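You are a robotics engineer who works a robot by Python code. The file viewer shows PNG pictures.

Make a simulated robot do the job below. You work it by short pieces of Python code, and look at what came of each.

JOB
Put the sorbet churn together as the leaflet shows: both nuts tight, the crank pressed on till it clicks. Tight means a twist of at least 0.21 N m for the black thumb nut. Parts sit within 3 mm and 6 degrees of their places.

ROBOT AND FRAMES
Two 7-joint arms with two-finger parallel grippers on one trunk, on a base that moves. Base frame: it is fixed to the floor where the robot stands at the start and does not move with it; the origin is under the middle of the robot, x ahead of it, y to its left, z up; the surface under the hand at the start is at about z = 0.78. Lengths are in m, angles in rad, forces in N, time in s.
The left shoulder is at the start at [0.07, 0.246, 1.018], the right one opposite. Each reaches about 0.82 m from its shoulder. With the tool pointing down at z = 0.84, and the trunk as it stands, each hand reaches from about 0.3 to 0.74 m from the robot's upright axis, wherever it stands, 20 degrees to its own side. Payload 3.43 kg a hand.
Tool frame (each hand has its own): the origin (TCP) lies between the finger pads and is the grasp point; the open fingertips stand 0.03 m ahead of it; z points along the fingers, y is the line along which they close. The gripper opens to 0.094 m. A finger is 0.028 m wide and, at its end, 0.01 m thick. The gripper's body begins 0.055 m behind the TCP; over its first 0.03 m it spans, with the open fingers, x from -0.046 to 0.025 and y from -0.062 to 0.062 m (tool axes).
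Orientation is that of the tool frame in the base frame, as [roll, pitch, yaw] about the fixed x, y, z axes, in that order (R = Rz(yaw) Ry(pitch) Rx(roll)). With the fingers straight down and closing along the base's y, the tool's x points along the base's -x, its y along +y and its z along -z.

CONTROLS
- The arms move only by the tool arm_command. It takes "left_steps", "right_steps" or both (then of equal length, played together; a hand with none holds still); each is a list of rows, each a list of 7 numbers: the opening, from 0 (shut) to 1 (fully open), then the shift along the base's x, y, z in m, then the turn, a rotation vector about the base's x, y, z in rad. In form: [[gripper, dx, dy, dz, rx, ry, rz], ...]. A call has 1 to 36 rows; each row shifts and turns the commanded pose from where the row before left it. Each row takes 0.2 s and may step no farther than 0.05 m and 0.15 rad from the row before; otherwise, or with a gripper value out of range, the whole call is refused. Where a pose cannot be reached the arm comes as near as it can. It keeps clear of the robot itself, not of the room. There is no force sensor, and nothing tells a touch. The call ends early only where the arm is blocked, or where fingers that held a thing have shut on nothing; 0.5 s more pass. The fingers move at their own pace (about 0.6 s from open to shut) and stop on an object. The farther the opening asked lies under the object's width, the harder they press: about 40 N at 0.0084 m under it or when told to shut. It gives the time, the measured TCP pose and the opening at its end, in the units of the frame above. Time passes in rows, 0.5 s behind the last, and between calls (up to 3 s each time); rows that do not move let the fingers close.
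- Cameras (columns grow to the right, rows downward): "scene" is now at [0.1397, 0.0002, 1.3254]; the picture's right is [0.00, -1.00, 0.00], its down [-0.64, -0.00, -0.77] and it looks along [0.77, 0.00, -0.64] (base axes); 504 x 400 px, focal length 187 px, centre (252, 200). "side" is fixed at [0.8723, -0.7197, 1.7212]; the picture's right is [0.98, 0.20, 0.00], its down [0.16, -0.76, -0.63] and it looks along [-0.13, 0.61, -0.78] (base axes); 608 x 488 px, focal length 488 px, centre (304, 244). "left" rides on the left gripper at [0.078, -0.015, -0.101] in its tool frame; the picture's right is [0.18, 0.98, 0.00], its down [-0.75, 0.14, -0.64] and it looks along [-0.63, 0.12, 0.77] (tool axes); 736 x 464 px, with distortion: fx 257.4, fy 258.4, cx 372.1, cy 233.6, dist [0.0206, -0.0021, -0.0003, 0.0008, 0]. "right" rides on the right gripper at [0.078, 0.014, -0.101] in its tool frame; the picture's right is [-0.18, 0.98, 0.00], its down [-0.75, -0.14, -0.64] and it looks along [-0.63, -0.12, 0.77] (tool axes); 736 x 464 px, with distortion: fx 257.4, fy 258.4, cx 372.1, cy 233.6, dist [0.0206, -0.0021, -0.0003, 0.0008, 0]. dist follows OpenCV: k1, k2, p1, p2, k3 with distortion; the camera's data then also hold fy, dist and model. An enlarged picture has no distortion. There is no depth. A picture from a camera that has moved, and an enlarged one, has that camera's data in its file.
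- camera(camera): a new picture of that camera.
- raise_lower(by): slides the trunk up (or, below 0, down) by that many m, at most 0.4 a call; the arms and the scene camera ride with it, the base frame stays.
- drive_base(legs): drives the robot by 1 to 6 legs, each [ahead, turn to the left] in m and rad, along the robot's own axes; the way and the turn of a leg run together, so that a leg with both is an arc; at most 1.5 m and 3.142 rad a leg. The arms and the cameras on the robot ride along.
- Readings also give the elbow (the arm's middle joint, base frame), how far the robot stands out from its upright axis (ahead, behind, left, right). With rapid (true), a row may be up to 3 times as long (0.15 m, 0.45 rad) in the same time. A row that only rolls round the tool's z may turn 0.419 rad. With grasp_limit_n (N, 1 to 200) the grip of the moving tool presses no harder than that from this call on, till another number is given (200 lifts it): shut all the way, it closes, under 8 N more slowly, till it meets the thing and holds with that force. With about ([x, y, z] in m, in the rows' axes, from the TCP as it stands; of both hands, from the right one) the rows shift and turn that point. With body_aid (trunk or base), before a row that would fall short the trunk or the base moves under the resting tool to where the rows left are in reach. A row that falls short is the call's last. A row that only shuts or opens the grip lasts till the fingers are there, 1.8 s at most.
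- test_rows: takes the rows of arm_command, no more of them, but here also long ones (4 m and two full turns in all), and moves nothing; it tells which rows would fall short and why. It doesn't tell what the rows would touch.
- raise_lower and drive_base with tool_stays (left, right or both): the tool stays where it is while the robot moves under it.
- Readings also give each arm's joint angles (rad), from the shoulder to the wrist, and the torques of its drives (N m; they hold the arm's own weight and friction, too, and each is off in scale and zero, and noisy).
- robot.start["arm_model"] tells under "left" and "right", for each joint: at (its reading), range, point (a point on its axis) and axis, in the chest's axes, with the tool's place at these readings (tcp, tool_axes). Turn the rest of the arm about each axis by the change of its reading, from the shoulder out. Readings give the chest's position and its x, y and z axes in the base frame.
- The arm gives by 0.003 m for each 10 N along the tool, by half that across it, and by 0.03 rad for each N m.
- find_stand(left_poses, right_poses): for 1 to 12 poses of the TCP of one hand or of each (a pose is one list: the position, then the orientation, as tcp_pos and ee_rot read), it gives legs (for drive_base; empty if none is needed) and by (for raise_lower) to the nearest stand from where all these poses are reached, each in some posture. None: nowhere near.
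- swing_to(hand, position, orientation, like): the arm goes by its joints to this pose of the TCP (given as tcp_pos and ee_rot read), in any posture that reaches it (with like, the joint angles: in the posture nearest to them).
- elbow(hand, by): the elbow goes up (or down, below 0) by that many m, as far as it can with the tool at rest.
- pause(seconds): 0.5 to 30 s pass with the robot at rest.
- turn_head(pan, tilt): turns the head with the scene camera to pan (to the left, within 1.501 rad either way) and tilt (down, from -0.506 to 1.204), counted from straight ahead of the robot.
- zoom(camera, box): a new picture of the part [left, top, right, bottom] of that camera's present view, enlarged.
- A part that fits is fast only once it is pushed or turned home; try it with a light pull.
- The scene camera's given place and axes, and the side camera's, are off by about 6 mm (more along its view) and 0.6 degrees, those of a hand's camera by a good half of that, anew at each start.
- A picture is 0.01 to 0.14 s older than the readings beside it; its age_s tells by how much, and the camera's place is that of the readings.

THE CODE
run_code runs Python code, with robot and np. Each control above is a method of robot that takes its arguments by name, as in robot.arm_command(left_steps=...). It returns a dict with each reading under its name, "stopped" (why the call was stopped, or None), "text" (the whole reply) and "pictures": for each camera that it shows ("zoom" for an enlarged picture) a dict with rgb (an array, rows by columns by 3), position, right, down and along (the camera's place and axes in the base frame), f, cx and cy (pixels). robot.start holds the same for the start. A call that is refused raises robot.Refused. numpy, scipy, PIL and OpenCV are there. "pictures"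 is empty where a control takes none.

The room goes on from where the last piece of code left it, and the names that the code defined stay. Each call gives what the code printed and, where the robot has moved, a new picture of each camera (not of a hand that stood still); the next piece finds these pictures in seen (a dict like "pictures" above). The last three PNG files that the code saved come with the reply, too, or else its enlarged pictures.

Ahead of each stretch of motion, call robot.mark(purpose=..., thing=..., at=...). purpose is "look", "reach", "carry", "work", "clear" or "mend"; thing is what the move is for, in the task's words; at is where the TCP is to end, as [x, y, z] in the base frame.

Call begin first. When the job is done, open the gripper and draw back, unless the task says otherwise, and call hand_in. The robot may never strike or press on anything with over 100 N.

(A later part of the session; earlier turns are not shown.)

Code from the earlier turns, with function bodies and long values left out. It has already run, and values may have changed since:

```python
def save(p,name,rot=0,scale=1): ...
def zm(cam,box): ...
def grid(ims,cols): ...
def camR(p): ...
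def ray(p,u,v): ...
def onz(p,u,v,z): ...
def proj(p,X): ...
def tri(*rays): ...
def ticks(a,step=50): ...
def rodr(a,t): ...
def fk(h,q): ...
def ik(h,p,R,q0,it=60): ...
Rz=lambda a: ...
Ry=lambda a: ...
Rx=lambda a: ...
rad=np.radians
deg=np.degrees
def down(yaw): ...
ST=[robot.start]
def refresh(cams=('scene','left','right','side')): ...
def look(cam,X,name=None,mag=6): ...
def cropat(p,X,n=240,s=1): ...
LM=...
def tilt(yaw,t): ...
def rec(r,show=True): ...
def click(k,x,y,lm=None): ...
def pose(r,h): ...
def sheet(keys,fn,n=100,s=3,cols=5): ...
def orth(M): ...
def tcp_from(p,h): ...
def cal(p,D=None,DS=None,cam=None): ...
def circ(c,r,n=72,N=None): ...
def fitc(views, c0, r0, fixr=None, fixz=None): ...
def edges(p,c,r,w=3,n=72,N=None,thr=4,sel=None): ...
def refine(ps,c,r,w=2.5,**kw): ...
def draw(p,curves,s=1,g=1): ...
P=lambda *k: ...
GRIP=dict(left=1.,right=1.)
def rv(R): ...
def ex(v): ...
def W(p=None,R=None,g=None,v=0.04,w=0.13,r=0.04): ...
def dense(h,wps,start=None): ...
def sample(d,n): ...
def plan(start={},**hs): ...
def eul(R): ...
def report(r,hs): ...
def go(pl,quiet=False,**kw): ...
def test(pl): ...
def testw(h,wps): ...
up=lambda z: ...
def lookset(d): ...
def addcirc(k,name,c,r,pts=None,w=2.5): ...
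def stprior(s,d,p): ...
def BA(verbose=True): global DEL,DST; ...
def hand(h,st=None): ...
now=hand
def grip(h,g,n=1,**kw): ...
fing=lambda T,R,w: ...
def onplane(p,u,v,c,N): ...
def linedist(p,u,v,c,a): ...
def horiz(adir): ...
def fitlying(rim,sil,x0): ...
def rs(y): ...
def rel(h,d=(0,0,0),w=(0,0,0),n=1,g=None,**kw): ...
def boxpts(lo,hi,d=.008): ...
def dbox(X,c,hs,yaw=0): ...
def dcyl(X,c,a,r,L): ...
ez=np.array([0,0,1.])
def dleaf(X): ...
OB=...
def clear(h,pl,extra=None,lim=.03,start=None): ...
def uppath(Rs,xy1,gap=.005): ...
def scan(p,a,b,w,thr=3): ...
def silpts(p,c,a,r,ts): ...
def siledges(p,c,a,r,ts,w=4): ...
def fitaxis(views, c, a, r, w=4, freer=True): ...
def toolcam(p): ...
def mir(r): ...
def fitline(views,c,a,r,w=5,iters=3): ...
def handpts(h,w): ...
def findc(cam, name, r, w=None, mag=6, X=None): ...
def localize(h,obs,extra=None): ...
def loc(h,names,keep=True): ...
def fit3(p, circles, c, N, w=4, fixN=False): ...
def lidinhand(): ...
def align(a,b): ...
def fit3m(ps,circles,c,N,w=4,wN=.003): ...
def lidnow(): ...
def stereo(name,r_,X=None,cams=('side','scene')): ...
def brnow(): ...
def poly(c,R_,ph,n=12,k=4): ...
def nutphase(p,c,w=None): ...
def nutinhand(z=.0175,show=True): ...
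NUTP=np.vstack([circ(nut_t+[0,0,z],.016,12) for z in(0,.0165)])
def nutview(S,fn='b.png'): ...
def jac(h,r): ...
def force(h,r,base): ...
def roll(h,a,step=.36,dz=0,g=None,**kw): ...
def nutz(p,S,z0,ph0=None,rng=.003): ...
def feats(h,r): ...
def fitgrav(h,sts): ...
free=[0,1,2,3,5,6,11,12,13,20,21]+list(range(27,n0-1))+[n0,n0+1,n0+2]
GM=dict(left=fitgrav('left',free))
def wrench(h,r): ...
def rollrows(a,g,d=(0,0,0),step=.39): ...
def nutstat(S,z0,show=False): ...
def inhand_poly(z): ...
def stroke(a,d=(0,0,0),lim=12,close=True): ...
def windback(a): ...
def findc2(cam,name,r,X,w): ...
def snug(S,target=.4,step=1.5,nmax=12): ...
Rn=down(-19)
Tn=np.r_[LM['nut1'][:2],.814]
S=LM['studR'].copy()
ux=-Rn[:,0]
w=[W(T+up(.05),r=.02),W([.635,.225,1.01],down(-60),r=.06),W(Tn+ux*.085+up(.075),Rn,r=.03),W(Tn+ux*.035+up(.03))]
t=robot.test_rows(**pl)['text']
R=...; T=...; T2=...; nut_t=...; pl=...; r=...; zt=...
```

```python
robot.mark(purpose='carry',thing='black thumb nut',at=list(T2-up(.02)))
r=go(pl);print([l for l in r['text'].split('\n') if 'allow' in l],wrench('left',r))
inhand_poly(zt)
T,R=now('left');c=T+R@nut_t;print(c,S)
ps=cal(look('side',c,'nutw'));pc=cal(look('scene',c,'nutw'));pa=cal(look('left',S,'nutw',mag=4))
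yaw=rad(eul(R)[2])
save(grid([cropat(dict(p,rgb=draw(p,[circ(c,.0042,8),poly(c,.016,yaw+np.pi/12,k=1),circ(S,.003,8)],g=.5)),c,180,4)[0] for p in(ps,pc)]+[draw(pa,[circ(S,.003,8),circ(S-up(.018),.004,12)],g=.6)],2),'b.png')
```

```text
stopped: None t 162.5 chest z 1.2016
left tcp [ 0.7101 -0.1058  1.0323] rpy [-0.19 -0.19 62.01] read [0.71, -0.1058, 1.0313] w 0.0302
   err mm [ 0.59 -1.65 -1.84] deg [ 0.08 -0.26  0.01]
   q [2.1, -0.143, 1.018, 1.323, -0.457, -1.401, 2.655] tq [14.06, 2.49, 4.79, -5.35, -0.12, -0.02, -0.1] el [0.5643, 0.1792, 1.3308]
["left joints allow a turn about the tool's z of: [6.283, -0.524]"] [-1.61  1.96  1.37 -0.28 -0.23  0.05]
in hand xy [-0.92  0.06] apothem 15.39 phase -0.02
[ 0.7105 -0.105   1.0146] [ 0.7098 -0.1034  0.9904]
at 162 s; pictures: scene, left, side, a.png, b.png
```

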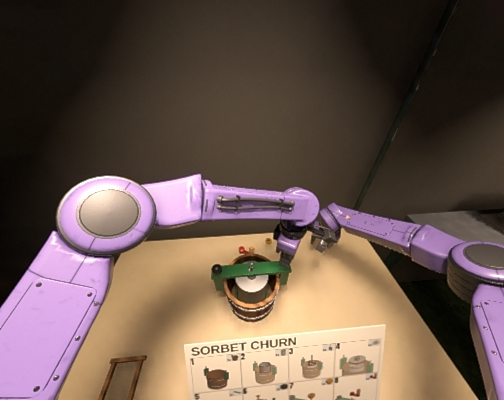

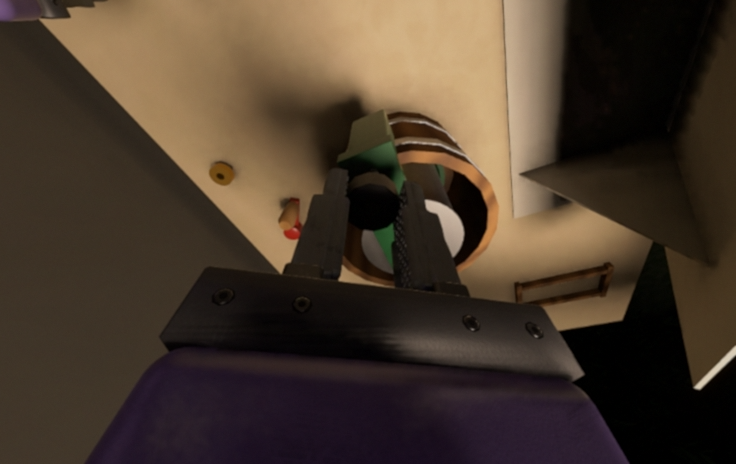

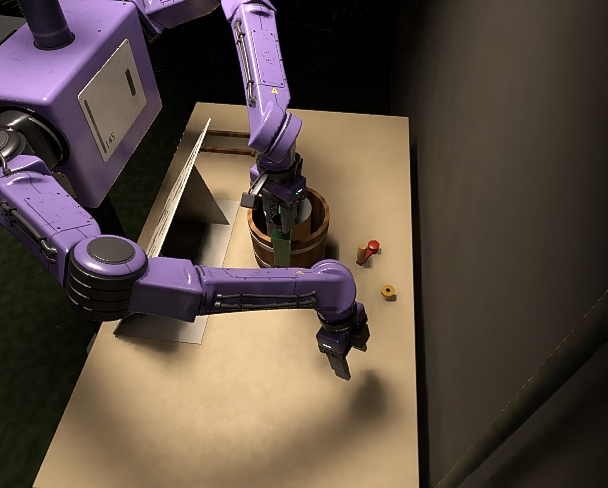

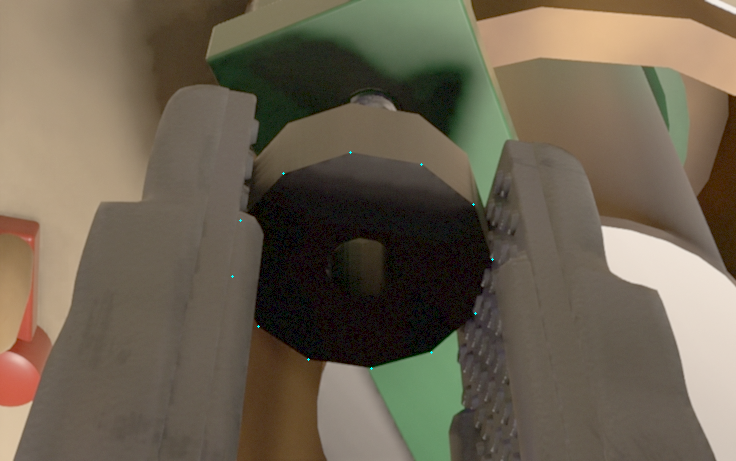

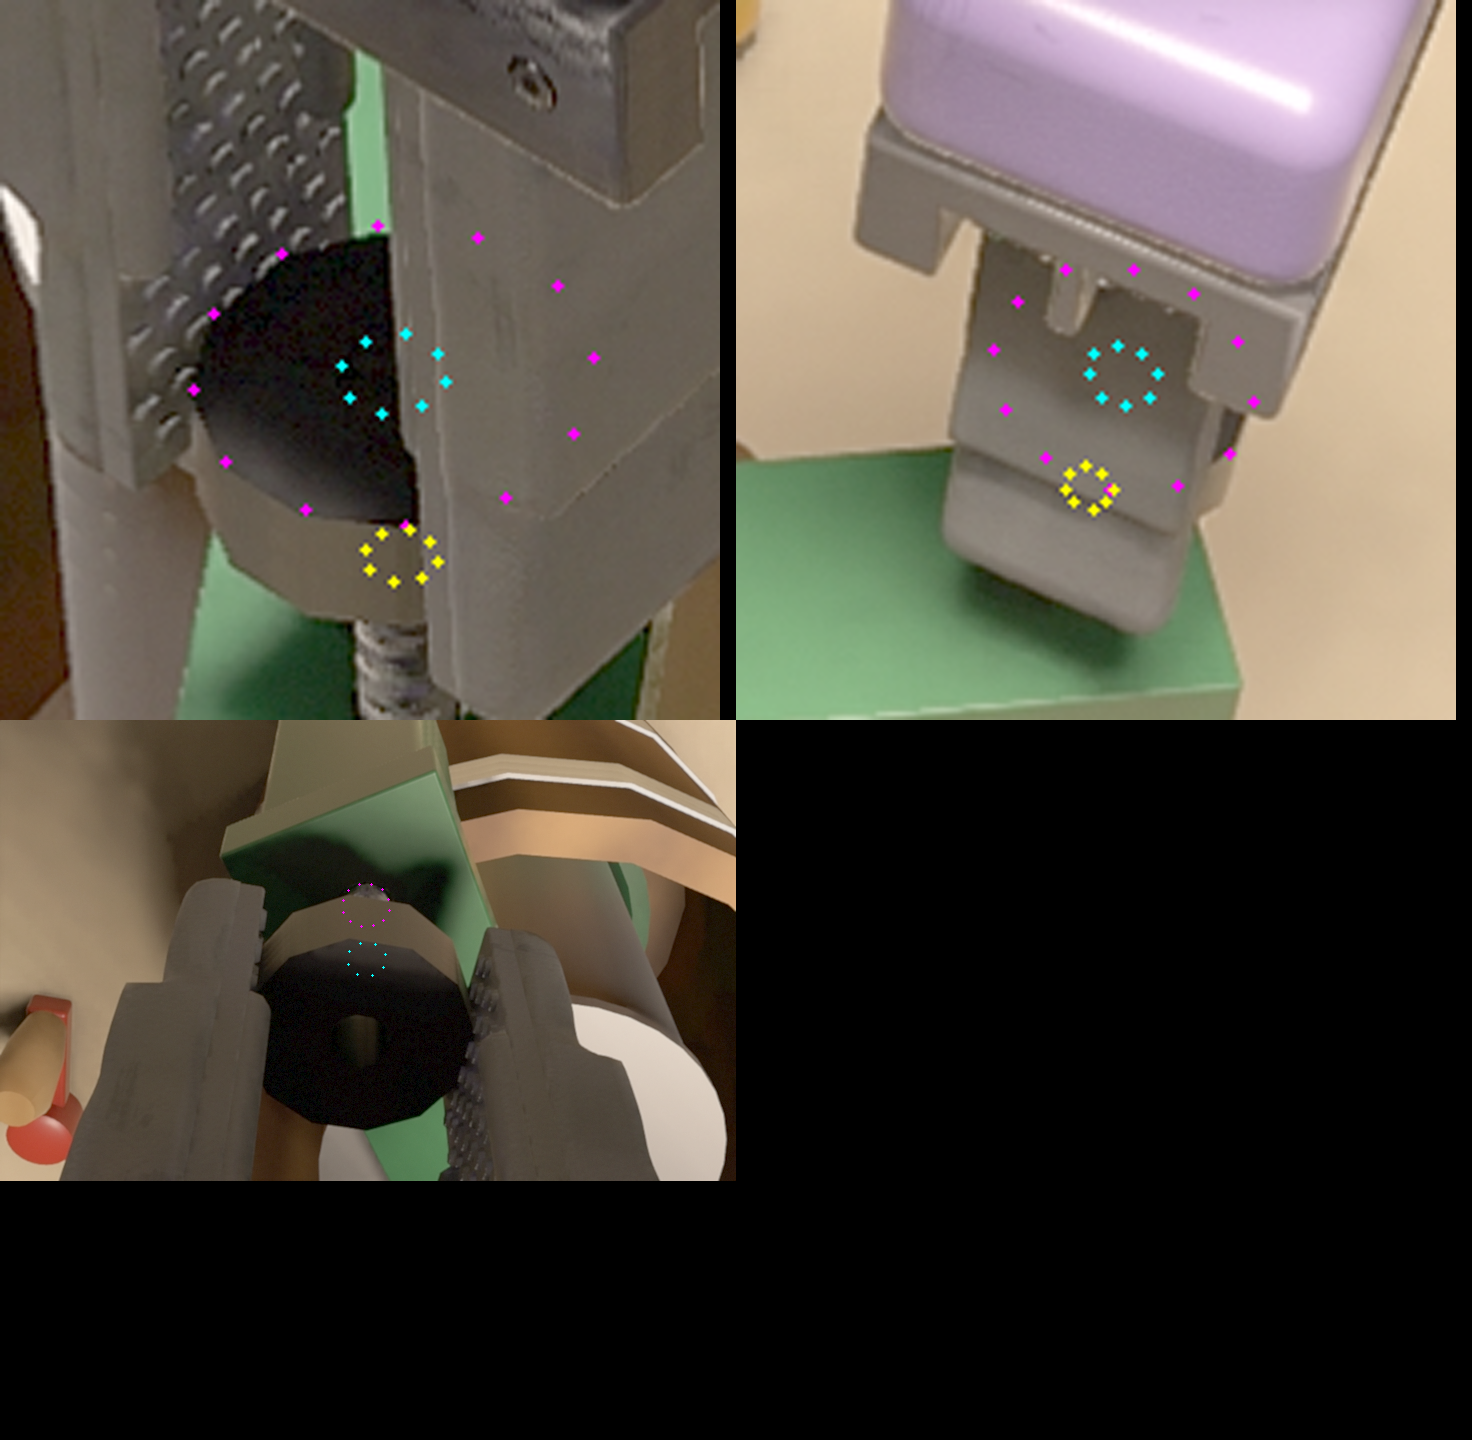

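```python
free+=[len(ST)-1];GM['left']=fitgrav('left',free+[len(ST)-3,len(ST)-4])
T,R=now('left');lat=np.array([-.0008,.0015,0])
robot.mark(purpose='carry',thing='black thumb nut',at=list(T+lat-up(.0196)))
r=go(plan(left=[W(T+lat-up(.003),v=.004,r=.001),W(T+lat-up(.0145),v=.005)]));Wr=wrench('left',r);print(Wr)
if Wr[2]<3.5:
    r=rel('left',-up(.0075),n=2);Wr=wrench('left',r);print(Wr);nz=nutstat(S,.995)
    if Wr[2]>4 and now('left')[0][2]-zt<.9965:
        robot.mark(purpose='work',thing='black thumb nut',at=list(now('left')[0]-up(.005)))
        r=go({'left_steps':rollrows(-180,0,up(-.0003))},quiet=True,grasp_limit_n=20);nz=nutstat(S,.9944)
nutview(S)
```

```text
rms [0.3032 0.2453 0.1206 0.1755 0.0484 0.0417 0.0302] scale [ 0.0473 -0.1848 -0.0622  0.1447 -0.013  -0.0003  0.0021] zero [ 0.1856 -0.5217  0.3524  0.0704 -0.0543 -0.0333 -0.0558]
stopped: None t 163.9 chest z 1.2021
left tcp [ 0.7093 -0.1026  1.0211] rpy [-0.16 -0.2  61.98] read [0.709, -0.1024, 1.021] w 0.0302
   err mm [0.   1.67 3.26] deg [ 0.03  0.02 -0.03]
   q [2.077, -0.138, 1.012, 1.337, -0.492, -1.377, 2.658] tq [14.24, 2.59, 5.04, -4.9, -0.08, -0.09, -0.02] el [0.5688, 0.1785, 1.3267]
[ 0.06  0.16  0.17 -0.08 -0.01 -0.03]
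stopped: None t 164.6 chest z 1.2022
left tcp [ 0.709  -0.1028  1.0133] rpy [-0.08 -0.15 62.03] read [0.7088, -0.1032, 1.0126] w 0.0302
   err mm [-0.27 -0.19 -0.27] deg [-0.    0.1   0.05]
   q [2.065, -0.143, 1.002, 1.332, -0.499, -1.363, 2.653] tq [13.46, 1.9, 4.44, -4.93, -0.12, 0.01, -0.05] el [0.5682, 0.1769, 1.3193]
[-1.69  1.89  2.85 -0.27 -0.23 -0.01]
t 164.6 stop None w 0.0302 tcp [ 0.709  -0.1028  1.0133] rpy [-0.08 -0.15 62.03] q7 2.653 tq7 -0.05 W [-1.69  1.89  2.85 -0.27 -0.23 -0.01] nut (0.14816, 0.995, 2.0) elz 1.3193
nut top [ 0.7094 -0.102   0.9955]
at 165 s; pictures: scene, left, side, b.png
```

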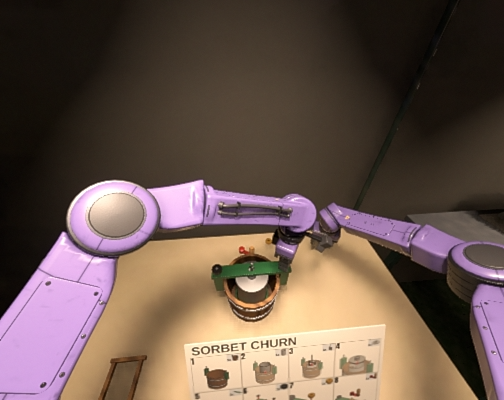

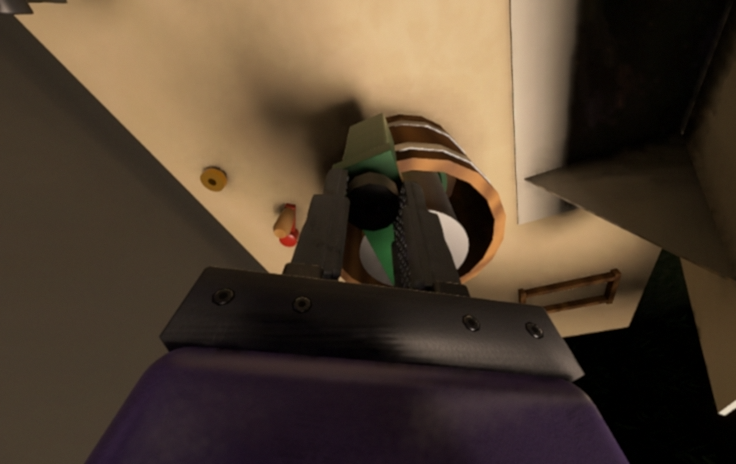

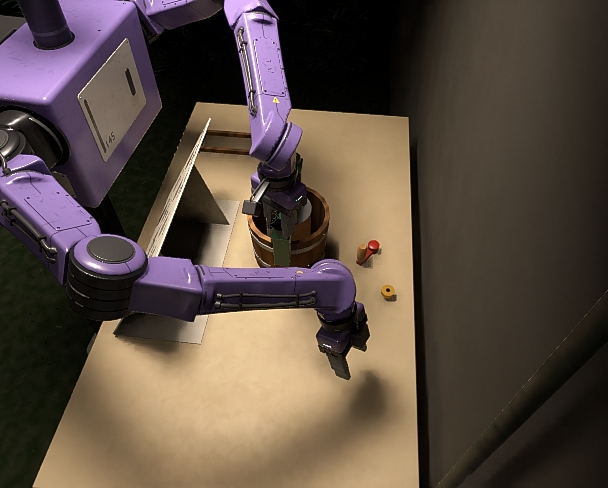

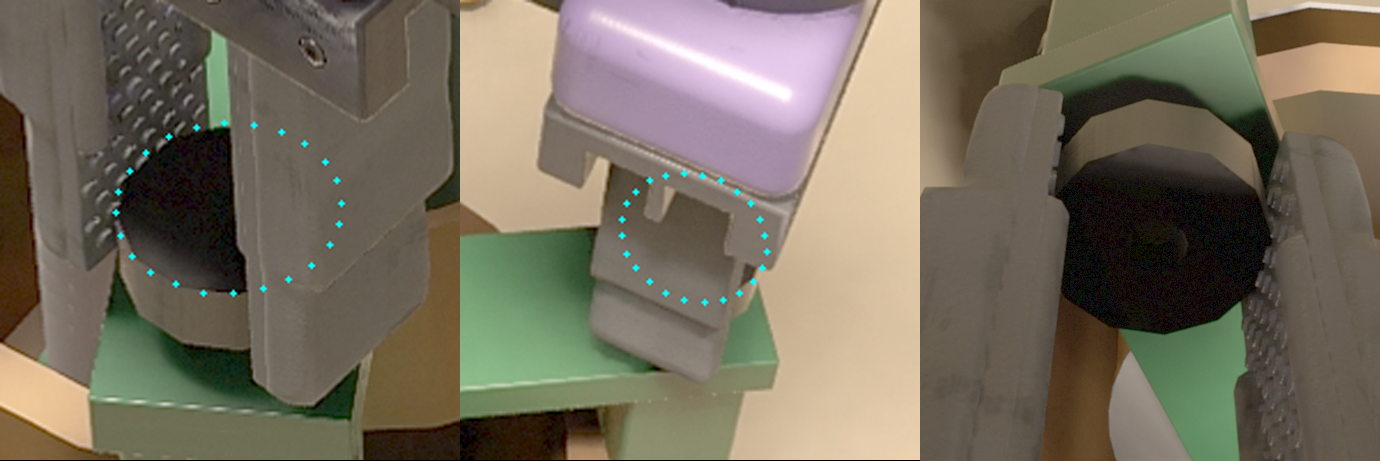

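```python
robot.mark(purpose='work',thing='black thumb nut',at=list(now('left')[0]-up(.005)))
rows=[[0,0,0,-.0012,0,0,0]]+rollrows(-180,0,up(-.0005));print(robot.test_rows(left_steps=rows+rollrows(-180,0))['text'])
r=go({'left_steps':rows},quiet=True,grasp_limit_n=20);nz=nutstat(S,.9944)
if not r['stopped'] and r['left_elbow'][2]>1.21 and wrench('left',r)[5]<.17:
    r=go({'left_steps':rollrows(-180,0,up(.0003))},quiet=True);nz=nutstat(S,.9937)
print(r['left_elbow']);nutview(S)
```

```text
every row is in reach
t 167.3 stop None w 0.0302 tcp [ 0.7104 -0.1034  1.0136] rpy [   0.12   -0.21 -117.89] q7 -0.126 tq7 -0.11 W [ 0.61 -0.23  4.79  0.13  0.22  0.06] nut (0.16583, 0.9945, 2.0) elz 1.2112
t 169.7 stop None w 0.0302 tcp [ 0.7089 -0.1035  1.013 ] rpy [-0.04 -0.25 62.08] q7 -3.007 tq7 -0.09 W [-1.43  2.29  4.49 -0.2  -0.09  0.04] nut (0.15551, 0.9939, 2.0) elz 1.1087
[0.5829, 0.1922, 1.1087]
nut top [ 0.7092 -0.1027  0.9952]
at 170 s; pictures: scene, side, b.png
```

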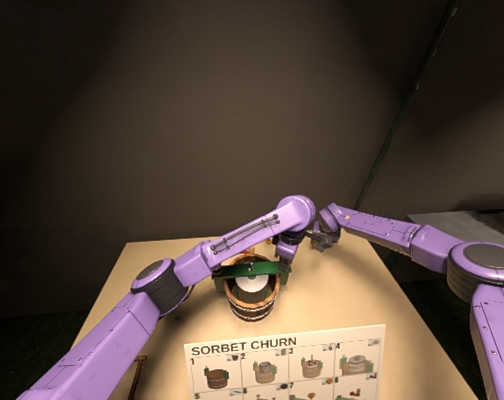

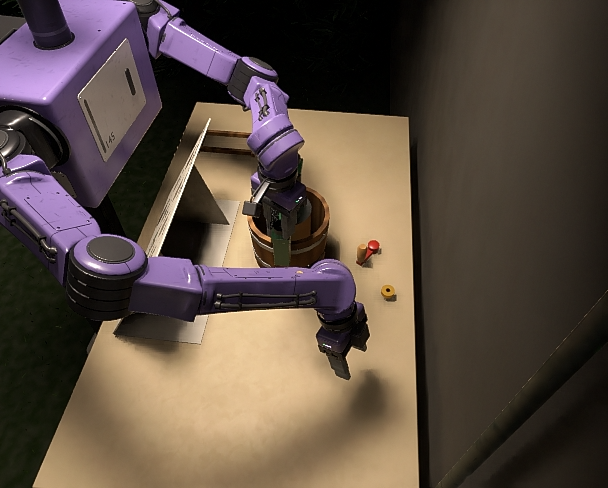

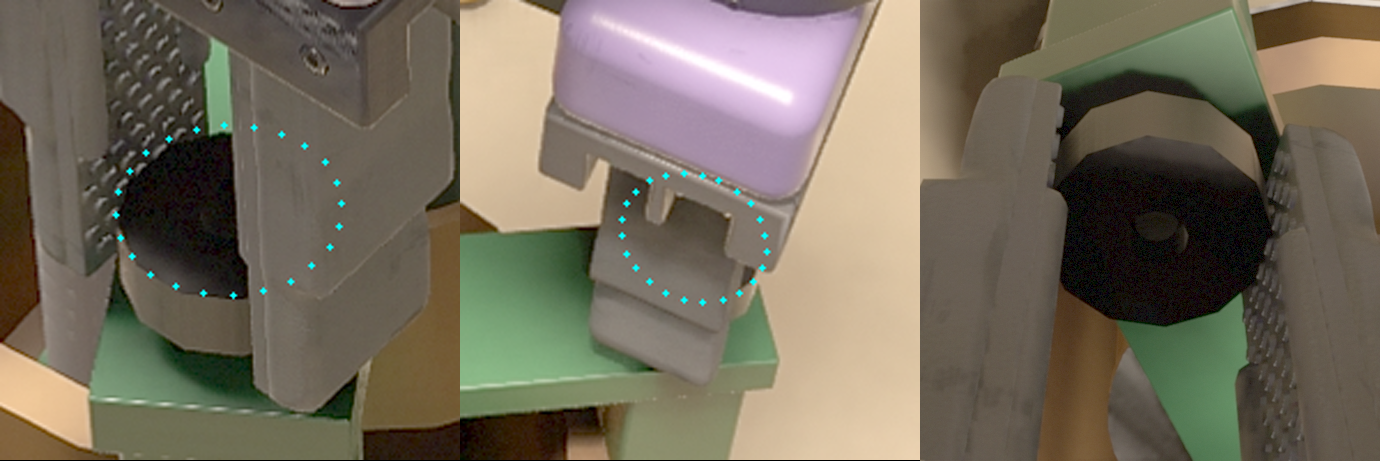

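```python
r=go({'left_steps':[[0,0,0,.0008,0,0,0]]},quiet=True)
r=windback(360);nz=nutstat(S,.9938);xy,ph=inhand_poly(now('left')[0][2]-nz)
T,R=now('left');d=R@np.r_[xy*.8,0]+up(nz+.0175-T[2]);print(d)
if np.linalg.norm(d)<.003 and abs(ph)<3 and r['left_elbow'][2]>1.3:
  for i in range(3):
    if i==0: go({'left_steps':[[.45]+[float(x) for x in d]+[0,0,0]]},quiet=True)
    r=stroke(300,lim=20);z2=nutstat(S,nz-.00104)
    ok=r['stopped'] is None and wrench('left',r)[5]<.17;nz=nz-.00104
    if not ok: break
    r=windback(300 if i<2 else 240);z2=nutstat(S,nz)
    if r['stopped']: break
print(nz);inhand_poly(now('left')[0][2]-nz)
```

```text
t 174.8 stop None w 0.0419 tcp [ 0.7094 -0.1042  1.0113] rpy [-0.06 -0.11 62.25] q7 2.667 tq7 -0.09 W [-1.16  1.55  0.97 -0.31 -0.32  0.03] nut (0.25535, 0.9938, 0.0) elz 1.3186
in hand xy [-2.17  0.58] apothem 15.5 phase 0.55
[ 0.0004  0.0017 -0.    ]
t 180.2 stop None w 0.0306 tcp [ 0.7092 -0.1028  1.0104] rpy [  0.08  -0.15 122.03] q7 -2.049 tq7 -0.09 W [-2.27 -1.11  0.7  -0.31 -0.13  0.04] nut (0.23238, 0.99286, 2.0) elz 1.1399
t 184.4 stop None w 0.0423 tcp [ 0.7104 -0.1016  1.0091] rpy [-0.26  0.01 62.39] q7 2.677 tq7 -0.07 W [ 0.22  0.13  0.32 -0.07  0.04  0.02] nut (0.2233, 0.99286, 2.0) elz 1.3145
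t 188.6 stop None w 0.0305 tcp [ 0.7098 -0.1025  1.0082] rpy [ -0.14  -0.41 122.12] q7 -2.049 tq7 -0.11 W [-2.97  0.   -1.66  0.16  0.07  0.05] nut (0.18234, 0.99192, 12.0) elz 1.1349
t 192.8 stop None w 0.0424 tcp [ 0.7098 -0.1023  1.0078] rpy [ 0.05 -0.41 62.15] q7 2.676 tq7 -0.02 W [-0.89  1.01  0.43 -0.16 -0.22 -0.04] nut (0.16908, 0.99122, 16.0) elz 1.3148
t 197.0 stop None w 0.0302 tcp [ 0.7092 -0.1032  1.0072] rpy [ -0.01  -0.36 122.07] q7 -2.056 tq7 -0.11 W [-3.97  0.42  0.16 -0.29 -0.17  0.06] nut (0.20232, 0.99088, 10.0) elz 1.137
t 200.6 stop None w 0.0422 tcp [ 0.7099 -0.1018  1.0076] rpy [-0.33 -0.16  2.37] q7 1.777 tq7 -0.08 W [ 0.96 -0.67 -0.31  0.09  0.17  0.02] nut (0.03175, 0.99268, 10.0) elz 1.2763
0.9906799999999999
in hand xy [-1.77 -0.94] apothem 15.56 phase 0.68
at 201 s; pictures: scene, left, side, a.png
```

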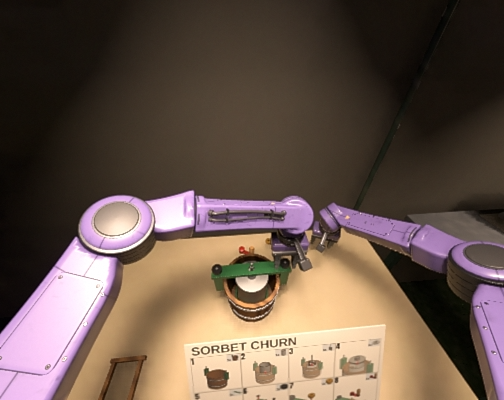

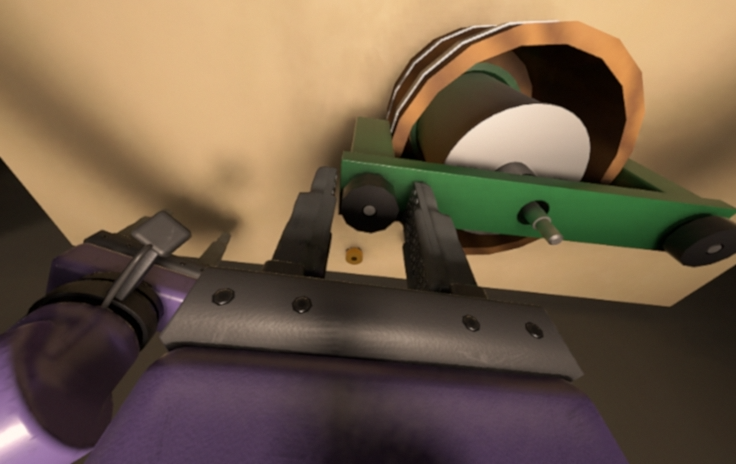

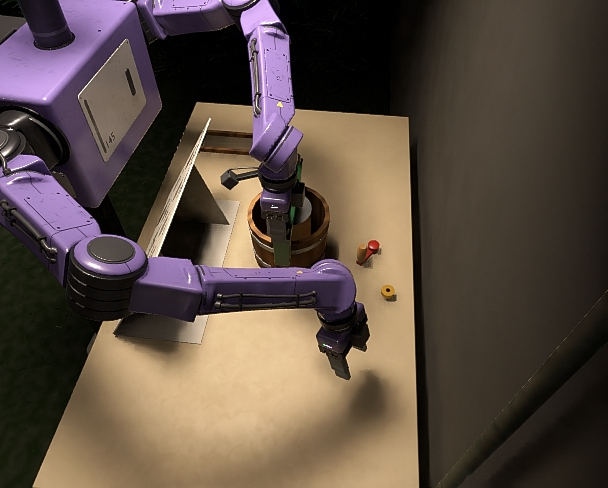

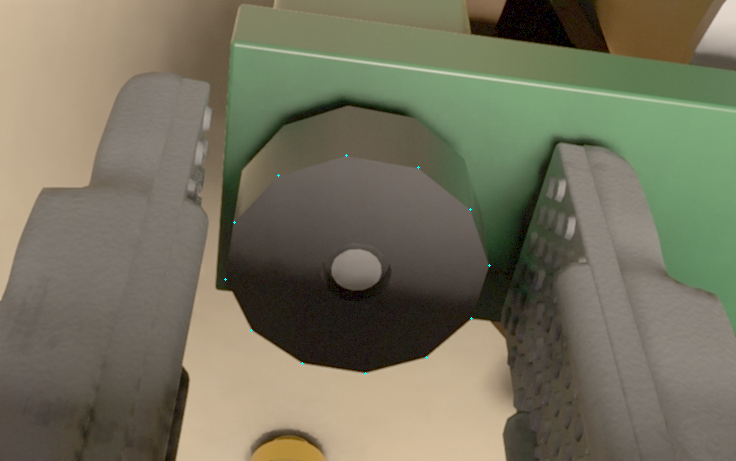

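```python
T,R=now('left');d=R@[-.001,-.0008,-.0005]
go({'left_steps':[[.45]+[float(x) for x in d]+[0,0,0]]},quiet=True)
r=stroke(170,lim=24);nutstat(S,.9902)
if wrench('left',r)[5]<.3 and not r['stopped']:
    r=snug(S,.25,6,10)
    if -(r['left_joint torques'][6]+.056)<.38: r=snug(S,.38,2.5,6)
inhand_poly(now('left')[0][2]-.99);stereo('studL',.003)
```

```text
t 204.4 stop None w 0.0302 tcp [ 0.7094 -0.1032  1.0069] rpy [  -0.28   -0.1  -168.  ] q7 -0.929 tq7 -0.11 W [-3.83 -1.51 -0.17 -0.13 -0.04  0.06] nut (0.00189, 0.992, 8.0) elz 1.1716
t 205.0 stop None w 0.0302 tcp [ 0.7089 -0.1035  1.0069] rpy [  -0.3    -0.04 -174.03] q7 -1.018 tq7 -0.16 W [-5.06 -0.44 -0.27 -0.34 -0.19  0.11] nut (0.02294, 0.992, 6.0) elz 1.1666
t 205.6 stop None w 0.0302 tcp [ 0.709  -0.1033  1.007 ] rpy [  -0.28   -0.04 -179.81] q7 -1.115 tq7 -0.22 W [-4.99 -0.09 -0.43 -0.34 -0.1   0.17] nut (0.02629, 0.992, 2.0) elz 1.1667
t 206.1 stop None w 0.0302 tcp [ 0.7099 -0.1031  1.0061] rpy [ -0.31  -0.16 174.43] q7 -1.213 tq7 -0.26 W [-5.18 -0.08 -0.45 -0.28 -0.14  0.21] nut (0.03881, 0.9913, 20.0) elz 1.1659
t 206.7 stop None w 0.0302 tcp [ 0.7088 -0.1035  1.0069] rpy [ -0.2   -0.14 168.39] q7 -1.299 tq7 -0.34 W [-4.21 -0.38 -0.28 -0.25 -0.16  0.29] nut (0.02346, 0.9911, 8.0) elz 1.1571
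t 207.3 stop None w 0.0302 tcp [ 0.7093 -0.1029  1.007 ] rpy [ -0.2   -0.17 166.07] q7 -1.339 tq7 -0.43 W [-3.63 -0.72 -0.24 -0.2  -0.15  0.38] nut (0.02942, 0.9909, 10.0) elz 1.1562
t 207.8 stop None w 0.0302 tcp [ 0.7092 -0.1031  1.007 ] rpy [ -0.2   -0.18 163.63] q7 -1.382 tq7 -0.46 W [-4.78 -0.76 -2.57 -0.39 -0.2   0.4 ] nut (0.029, 0.991, 14.0) elz 1.1551
in hand xy [-1.15  0.25] apothem 15.53 phase 0.45
studL [0.6892 0.1033 0.9955] [0.0009, 0.0009]
at 208 s; pictures: scene, left, side, a.png
```

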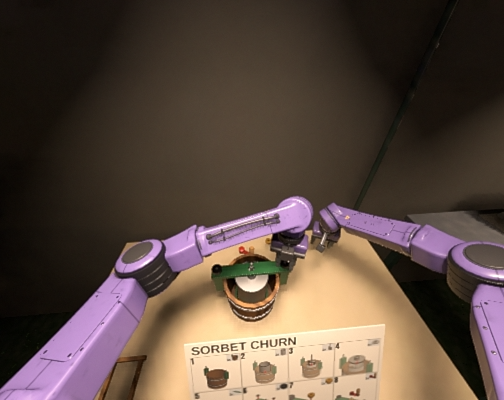

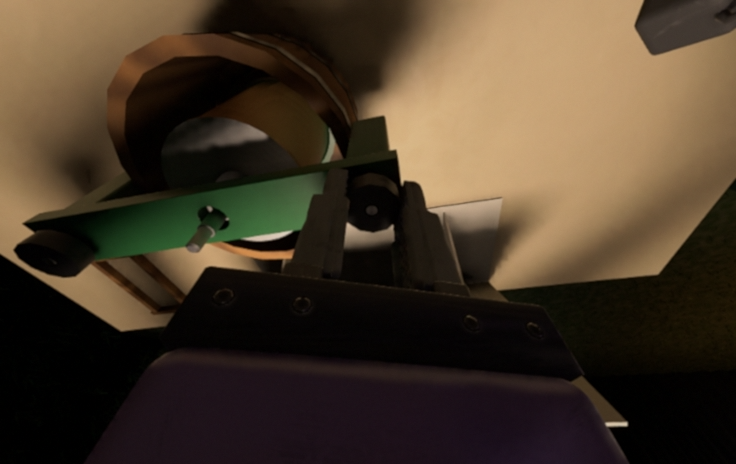

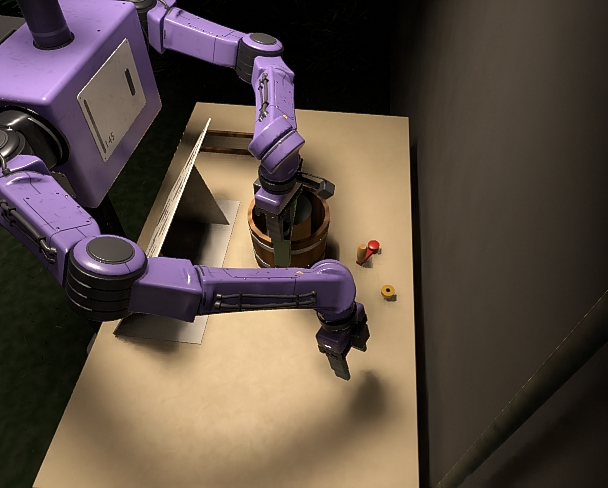

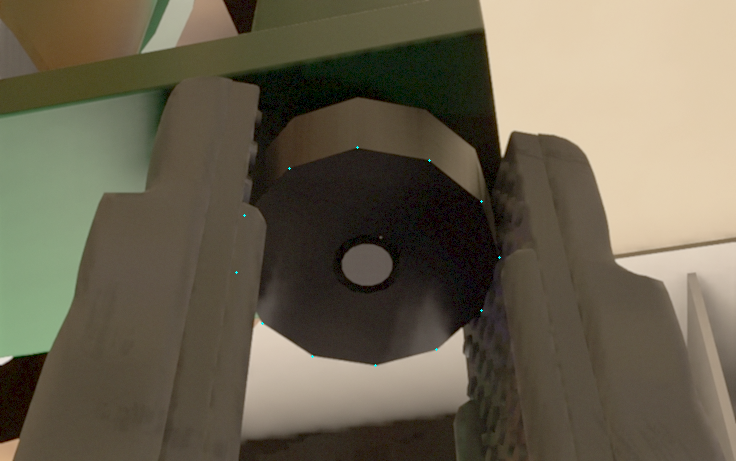

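```python
import inspect
a=look('side',[0.885,0.02,0.81],'crank',6); b=look('scene',[0.885,0.02,0.81],'crank',6)
save(a['rgb'],'a.png'); save(b['rgb'],'b.png')
p=robot.camera(camera='side')['pictures']['side']; save(p['rgb'],'c.png')
```

```text
at 208 s; pictures: a.png, b.png, c.png
```

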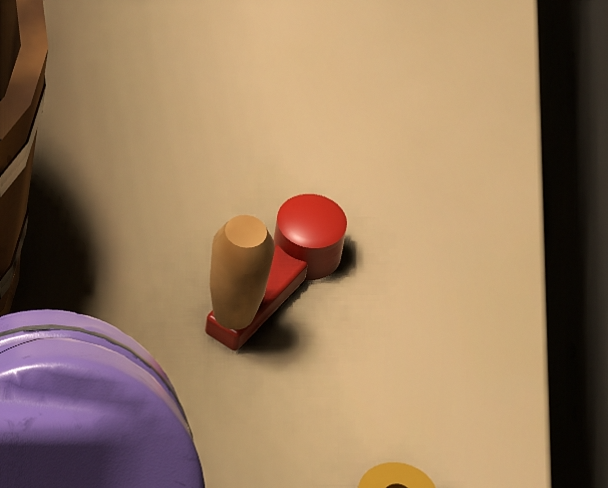

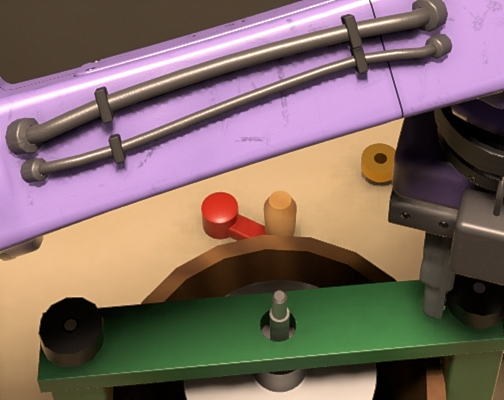

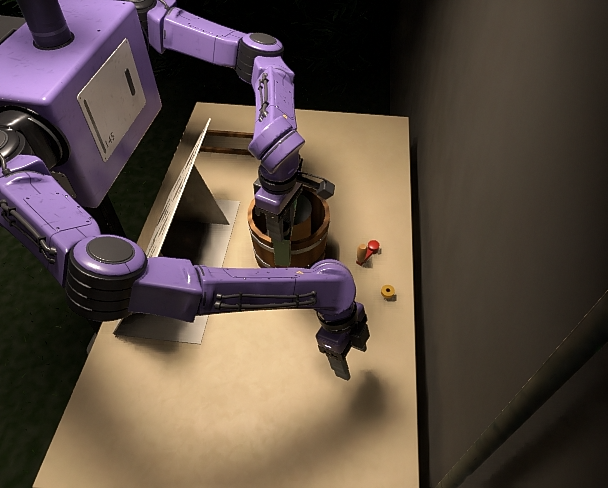

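```python
A=cal(a);B=cal(b)
hubT,e=tri(ray(A,311.5,221),ray(B,220,208));print(hubT,e)
hdT,e=tri(ray(A,246,231),ray(B,280,199));print(hdT,e)
c,r_,e=refine([A,B],hubT,.0135,w=4);print(c,r_,e);hubT=c;rh=r_
c,r2,e=refine([A,B],hdT,.008,w=3);print(c,r2,e);hdT=c
print('arm',hdT-hubT,np.linalg.norm((hdT-hubT)[:2]),deg(np.arctan2(*(hdT-hubT)[1::-1])))
cur=[circ(hubT,rh,40),circ([hubT[0],hubT[1],.779],rh,40),circ(hdT,r2,24)]
save(draw(A,cur,2,g=.7),'a.png');save(draw(B,cur,2,g=.7),'b.png')
Y,ims=stereo('dtop',.0026);Y2,ims2=stereo('bush',.0053)
save(np.hstack(ims+ims2),'c.png')
```

```text
[0.8985 0.0445 0.7988] [0.0002, 0.0002]
[ 0.8738 -0.001   0.8427] [0.0003, 0.0003]
[0.8988 0.0447 0.7989] 0.013930382432785594 0.019358750511074864
[ 0.8736 -0.0009  0.8422] 0.007982523435715707 0.01452500284964374
arm [-0.0252 -0.0456  0.0432] 0.0520796279959227 -118.89977481011422
dtop [ 0.7114 -0.0024  0.9786] [0.0031, 0.0031]
bush [ 0.9442 -0.0798  0.7982] [0.0, 0.0]
at 208 s; pictures: a.png, b.png, c.png
```

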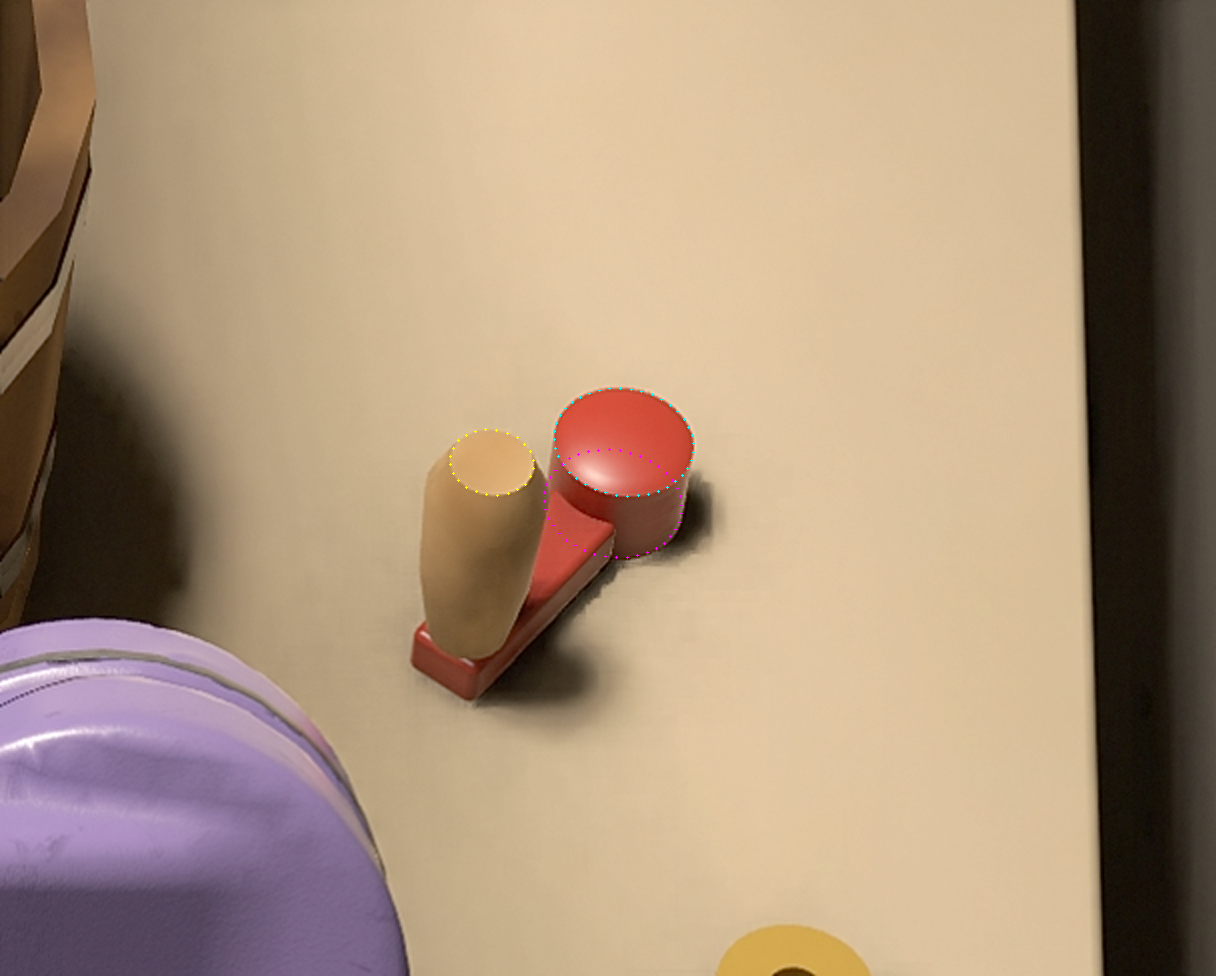

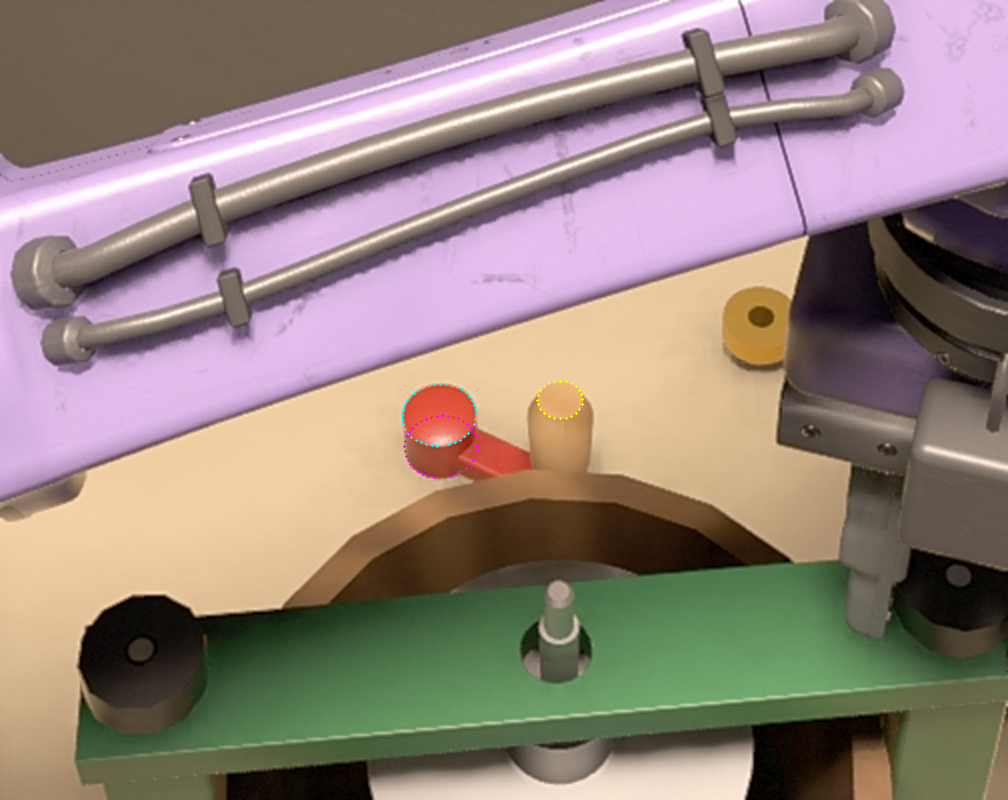

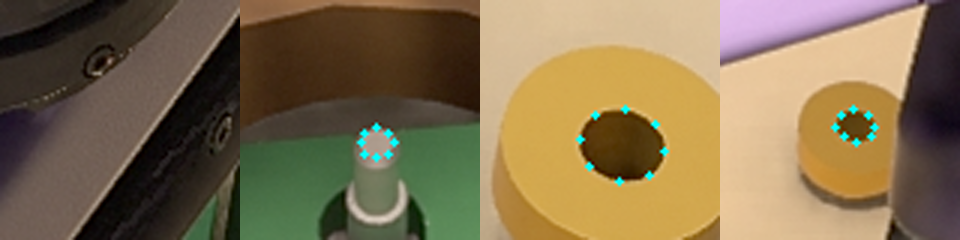

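```python
LM['chub']=hubT.copy();LM['chd']=hdT.copy()
import types
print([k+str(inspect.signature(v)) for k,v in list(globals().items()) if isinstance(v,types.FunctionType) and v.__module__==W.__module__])
r=ST[-1];print(r['text'])
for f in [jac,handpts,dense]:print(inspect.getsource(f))
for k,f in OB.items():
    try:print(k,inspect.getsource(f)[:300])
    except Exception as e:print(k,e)
```

```text
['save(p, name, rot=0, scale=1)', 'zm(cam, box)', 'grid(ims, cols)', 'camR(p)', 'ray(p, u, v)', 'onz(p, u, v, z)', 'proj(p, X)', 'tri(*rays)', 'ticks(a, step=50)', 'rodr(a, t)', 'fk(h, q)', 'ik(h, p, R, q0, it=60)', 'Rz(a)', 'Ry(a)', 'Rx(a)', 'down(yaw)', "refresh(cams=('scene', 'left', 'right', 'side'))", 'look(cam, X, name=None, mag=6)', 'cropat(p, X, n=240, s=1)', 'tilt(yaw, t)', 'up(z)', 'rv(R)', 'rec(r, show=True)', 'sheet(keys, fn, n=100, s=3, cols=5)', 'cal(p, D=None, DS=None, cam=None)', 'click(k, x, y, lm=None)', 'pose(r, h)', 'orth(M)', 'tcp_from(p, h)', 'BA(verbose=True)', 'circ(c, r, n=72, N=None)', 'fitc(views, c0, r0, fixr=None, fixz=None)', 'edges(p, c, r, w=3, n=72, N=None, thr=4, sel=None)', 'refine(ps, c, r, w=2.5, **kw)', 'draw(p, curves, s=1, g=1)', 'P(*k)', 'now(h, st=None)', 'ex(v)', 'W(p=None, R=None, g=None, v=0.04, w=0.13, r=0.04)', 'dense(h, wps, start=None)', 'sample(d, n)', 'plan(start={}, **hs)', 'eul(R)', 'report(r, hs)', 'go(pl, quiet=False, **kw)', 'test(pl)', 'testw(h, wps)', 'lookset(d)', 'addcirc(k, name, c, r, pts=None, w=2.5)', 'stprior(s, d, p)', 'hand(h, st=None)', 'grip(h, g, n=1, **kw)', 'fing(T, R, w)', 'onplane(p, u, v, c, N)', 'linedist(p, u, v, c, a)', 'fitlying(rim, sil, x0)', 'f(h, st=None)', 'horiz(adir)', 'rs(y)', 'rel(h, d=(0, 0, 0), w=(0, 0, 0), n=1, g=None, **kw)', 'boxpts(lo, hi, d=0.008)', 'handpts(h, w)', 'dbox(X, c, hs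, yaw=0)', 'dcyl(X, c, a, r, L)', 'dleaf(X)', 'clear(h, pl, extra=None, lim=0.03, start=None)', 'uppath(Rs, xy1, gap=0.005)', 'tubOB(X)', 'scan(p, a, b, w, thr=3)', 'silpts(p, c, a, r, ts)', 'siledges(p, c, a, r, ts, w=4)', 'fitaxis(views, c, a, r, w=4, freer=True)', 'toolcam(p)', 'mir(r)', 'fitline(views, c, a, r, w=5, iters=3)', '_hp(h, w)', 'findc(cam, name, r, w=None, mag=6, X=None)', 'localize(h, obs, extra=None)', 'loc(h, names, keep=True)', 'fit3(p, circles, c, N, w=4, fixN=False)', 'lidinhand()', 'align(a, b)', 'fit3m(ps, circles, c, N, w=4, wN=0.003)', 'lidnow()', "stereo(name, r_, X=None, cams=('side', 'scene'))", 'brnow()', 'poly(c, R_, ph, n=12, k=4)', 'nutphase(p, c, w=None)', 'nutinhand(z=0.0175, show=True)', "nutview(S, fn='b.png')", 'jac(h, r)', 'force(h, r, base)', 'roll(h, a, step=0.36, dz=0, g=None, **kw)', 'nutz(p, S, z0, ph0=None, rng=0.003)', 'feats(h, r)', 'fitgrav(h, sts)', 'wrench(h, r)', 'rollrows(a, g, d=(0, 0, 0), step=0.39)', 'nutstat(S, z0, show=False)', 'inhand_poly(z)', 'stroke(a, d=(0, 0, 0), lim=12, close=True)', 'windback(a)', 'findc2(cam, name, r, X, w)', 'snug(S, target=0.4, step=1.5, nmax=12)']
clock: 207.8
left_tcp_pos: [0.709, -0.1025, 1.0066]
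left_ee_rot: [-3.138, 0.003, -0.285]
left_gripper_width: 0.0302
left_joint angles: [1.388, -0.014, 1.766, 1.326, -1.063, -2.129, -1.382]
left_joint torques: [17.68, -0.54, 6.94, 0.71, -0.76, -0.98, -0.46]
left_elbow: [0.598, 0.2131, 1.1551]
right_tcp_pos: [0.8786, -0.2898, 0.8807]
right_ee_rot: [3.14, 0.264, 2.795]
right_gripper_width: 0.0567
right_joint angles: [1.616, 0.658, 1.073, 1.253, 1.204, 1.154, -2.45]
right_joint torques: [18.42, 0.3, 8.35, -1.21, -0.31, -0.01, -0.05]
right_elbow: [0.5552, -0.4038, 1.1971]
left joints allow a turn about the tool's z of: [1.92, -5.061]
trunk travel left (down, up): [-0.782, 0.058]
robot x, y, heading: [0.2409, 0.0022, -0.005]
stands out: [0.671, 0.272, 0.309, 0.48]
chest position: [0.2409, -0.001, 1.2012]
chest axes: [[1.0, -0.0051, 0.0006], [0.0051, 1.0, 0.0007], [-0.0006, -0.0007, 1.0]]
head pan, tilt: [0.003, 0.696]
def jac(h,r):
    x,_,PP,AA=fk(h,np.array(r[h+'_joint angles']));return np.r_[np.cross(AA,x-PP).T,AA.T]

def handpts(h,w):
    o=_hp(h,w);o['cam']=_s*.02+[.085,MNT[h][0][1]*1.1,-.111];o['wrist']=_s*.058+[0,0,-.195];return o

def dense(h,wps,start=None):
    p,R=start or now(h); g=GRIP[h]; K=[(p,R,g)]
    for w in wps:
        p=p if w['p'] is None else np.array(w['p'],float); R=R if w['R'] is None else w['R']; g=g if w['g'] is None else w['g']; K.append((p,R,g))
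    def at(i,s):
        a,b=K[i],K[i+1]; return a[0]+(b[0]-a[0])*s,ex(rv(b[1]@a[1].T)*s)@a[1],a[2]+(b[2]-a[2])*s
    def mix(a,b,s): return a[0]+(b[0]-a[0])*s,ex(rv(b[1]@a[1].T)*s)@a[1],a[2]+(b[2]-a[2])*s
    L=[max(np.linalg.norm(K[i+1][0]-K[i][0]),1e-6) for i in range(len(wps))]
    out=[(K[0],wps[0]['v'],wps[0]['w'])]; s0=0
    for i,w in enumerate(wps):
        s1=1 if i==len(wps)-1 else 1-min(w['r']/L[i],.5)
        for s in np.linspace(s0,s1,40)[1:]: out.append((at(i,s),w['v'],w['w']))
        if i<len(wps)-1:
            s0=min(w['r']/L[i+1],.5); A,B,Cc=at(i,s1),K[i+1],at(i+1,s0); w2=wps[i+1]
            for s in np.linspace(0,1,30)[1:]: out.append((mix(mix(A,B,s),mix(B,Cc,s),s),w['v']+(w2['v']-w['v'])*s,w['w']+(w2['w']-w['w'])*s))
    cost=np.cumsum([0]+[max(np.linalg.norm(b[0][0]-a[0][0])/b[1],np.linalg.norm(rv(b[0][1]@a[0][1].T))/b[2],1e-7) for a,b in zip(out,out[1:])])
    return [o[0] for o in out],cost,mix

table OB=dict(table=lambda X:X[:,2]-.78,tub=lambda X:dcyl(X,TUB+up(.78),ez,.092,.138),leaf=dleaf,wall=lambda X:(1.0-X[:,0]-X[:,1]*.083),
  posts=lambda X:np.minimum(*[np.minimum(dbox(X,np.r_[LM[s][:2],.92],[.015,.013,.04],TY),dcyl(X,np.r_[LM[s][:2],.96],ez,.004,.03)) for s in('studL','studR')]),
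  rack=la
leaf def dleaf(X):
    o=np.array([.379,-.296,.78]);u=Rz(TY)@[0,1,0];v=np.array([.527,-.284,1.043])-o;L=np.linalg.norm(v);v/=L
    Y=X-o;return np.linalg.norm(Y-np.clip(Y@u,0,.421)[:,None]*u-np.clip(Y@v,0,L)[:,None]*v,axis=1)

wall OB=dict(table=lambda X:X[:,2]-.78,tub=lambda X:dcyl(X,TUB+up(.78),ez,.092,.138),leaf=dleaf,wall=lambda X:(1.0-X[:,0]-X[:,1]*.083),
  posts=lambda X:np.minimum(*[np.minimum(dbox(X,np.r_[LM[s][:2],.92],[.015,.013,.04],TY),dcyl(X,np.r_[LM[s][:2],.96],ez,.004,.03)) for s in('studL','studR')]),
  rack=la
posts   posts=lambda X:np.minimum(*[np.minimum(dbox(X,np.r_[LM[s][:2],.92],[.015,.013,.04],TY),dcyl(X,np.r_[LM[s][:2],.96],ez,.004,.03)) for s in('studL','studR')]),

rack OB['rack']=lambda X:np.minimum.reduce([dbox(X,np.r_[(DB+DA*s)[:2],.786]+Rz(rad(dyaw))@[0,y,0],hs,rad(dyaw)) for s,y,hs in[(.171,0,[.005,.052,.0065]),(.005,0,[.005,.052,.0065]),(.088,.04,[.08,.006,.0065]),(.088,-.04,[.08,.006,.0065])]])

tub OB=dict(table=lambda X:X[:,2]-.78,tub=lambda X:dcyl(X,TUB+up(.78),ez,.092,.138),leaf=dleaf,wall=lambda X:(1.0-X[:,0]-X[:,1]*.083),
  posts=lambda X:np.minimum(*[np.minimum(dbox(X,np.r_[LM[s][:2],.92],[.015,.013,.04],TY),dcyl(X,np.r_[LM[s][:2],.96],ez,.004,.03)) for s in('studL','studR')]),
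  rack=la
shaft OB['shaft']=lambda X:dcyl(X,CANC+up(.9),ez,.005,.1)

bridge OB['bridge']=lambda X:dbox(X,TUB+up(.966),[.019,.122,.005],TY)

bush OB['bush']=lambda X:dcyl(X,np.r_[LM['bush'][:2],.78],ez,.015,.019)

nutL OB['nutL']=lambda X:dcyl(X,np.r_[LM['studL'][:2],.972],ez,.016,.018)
at 208 s; pictures: none, as the robot has not moved
```

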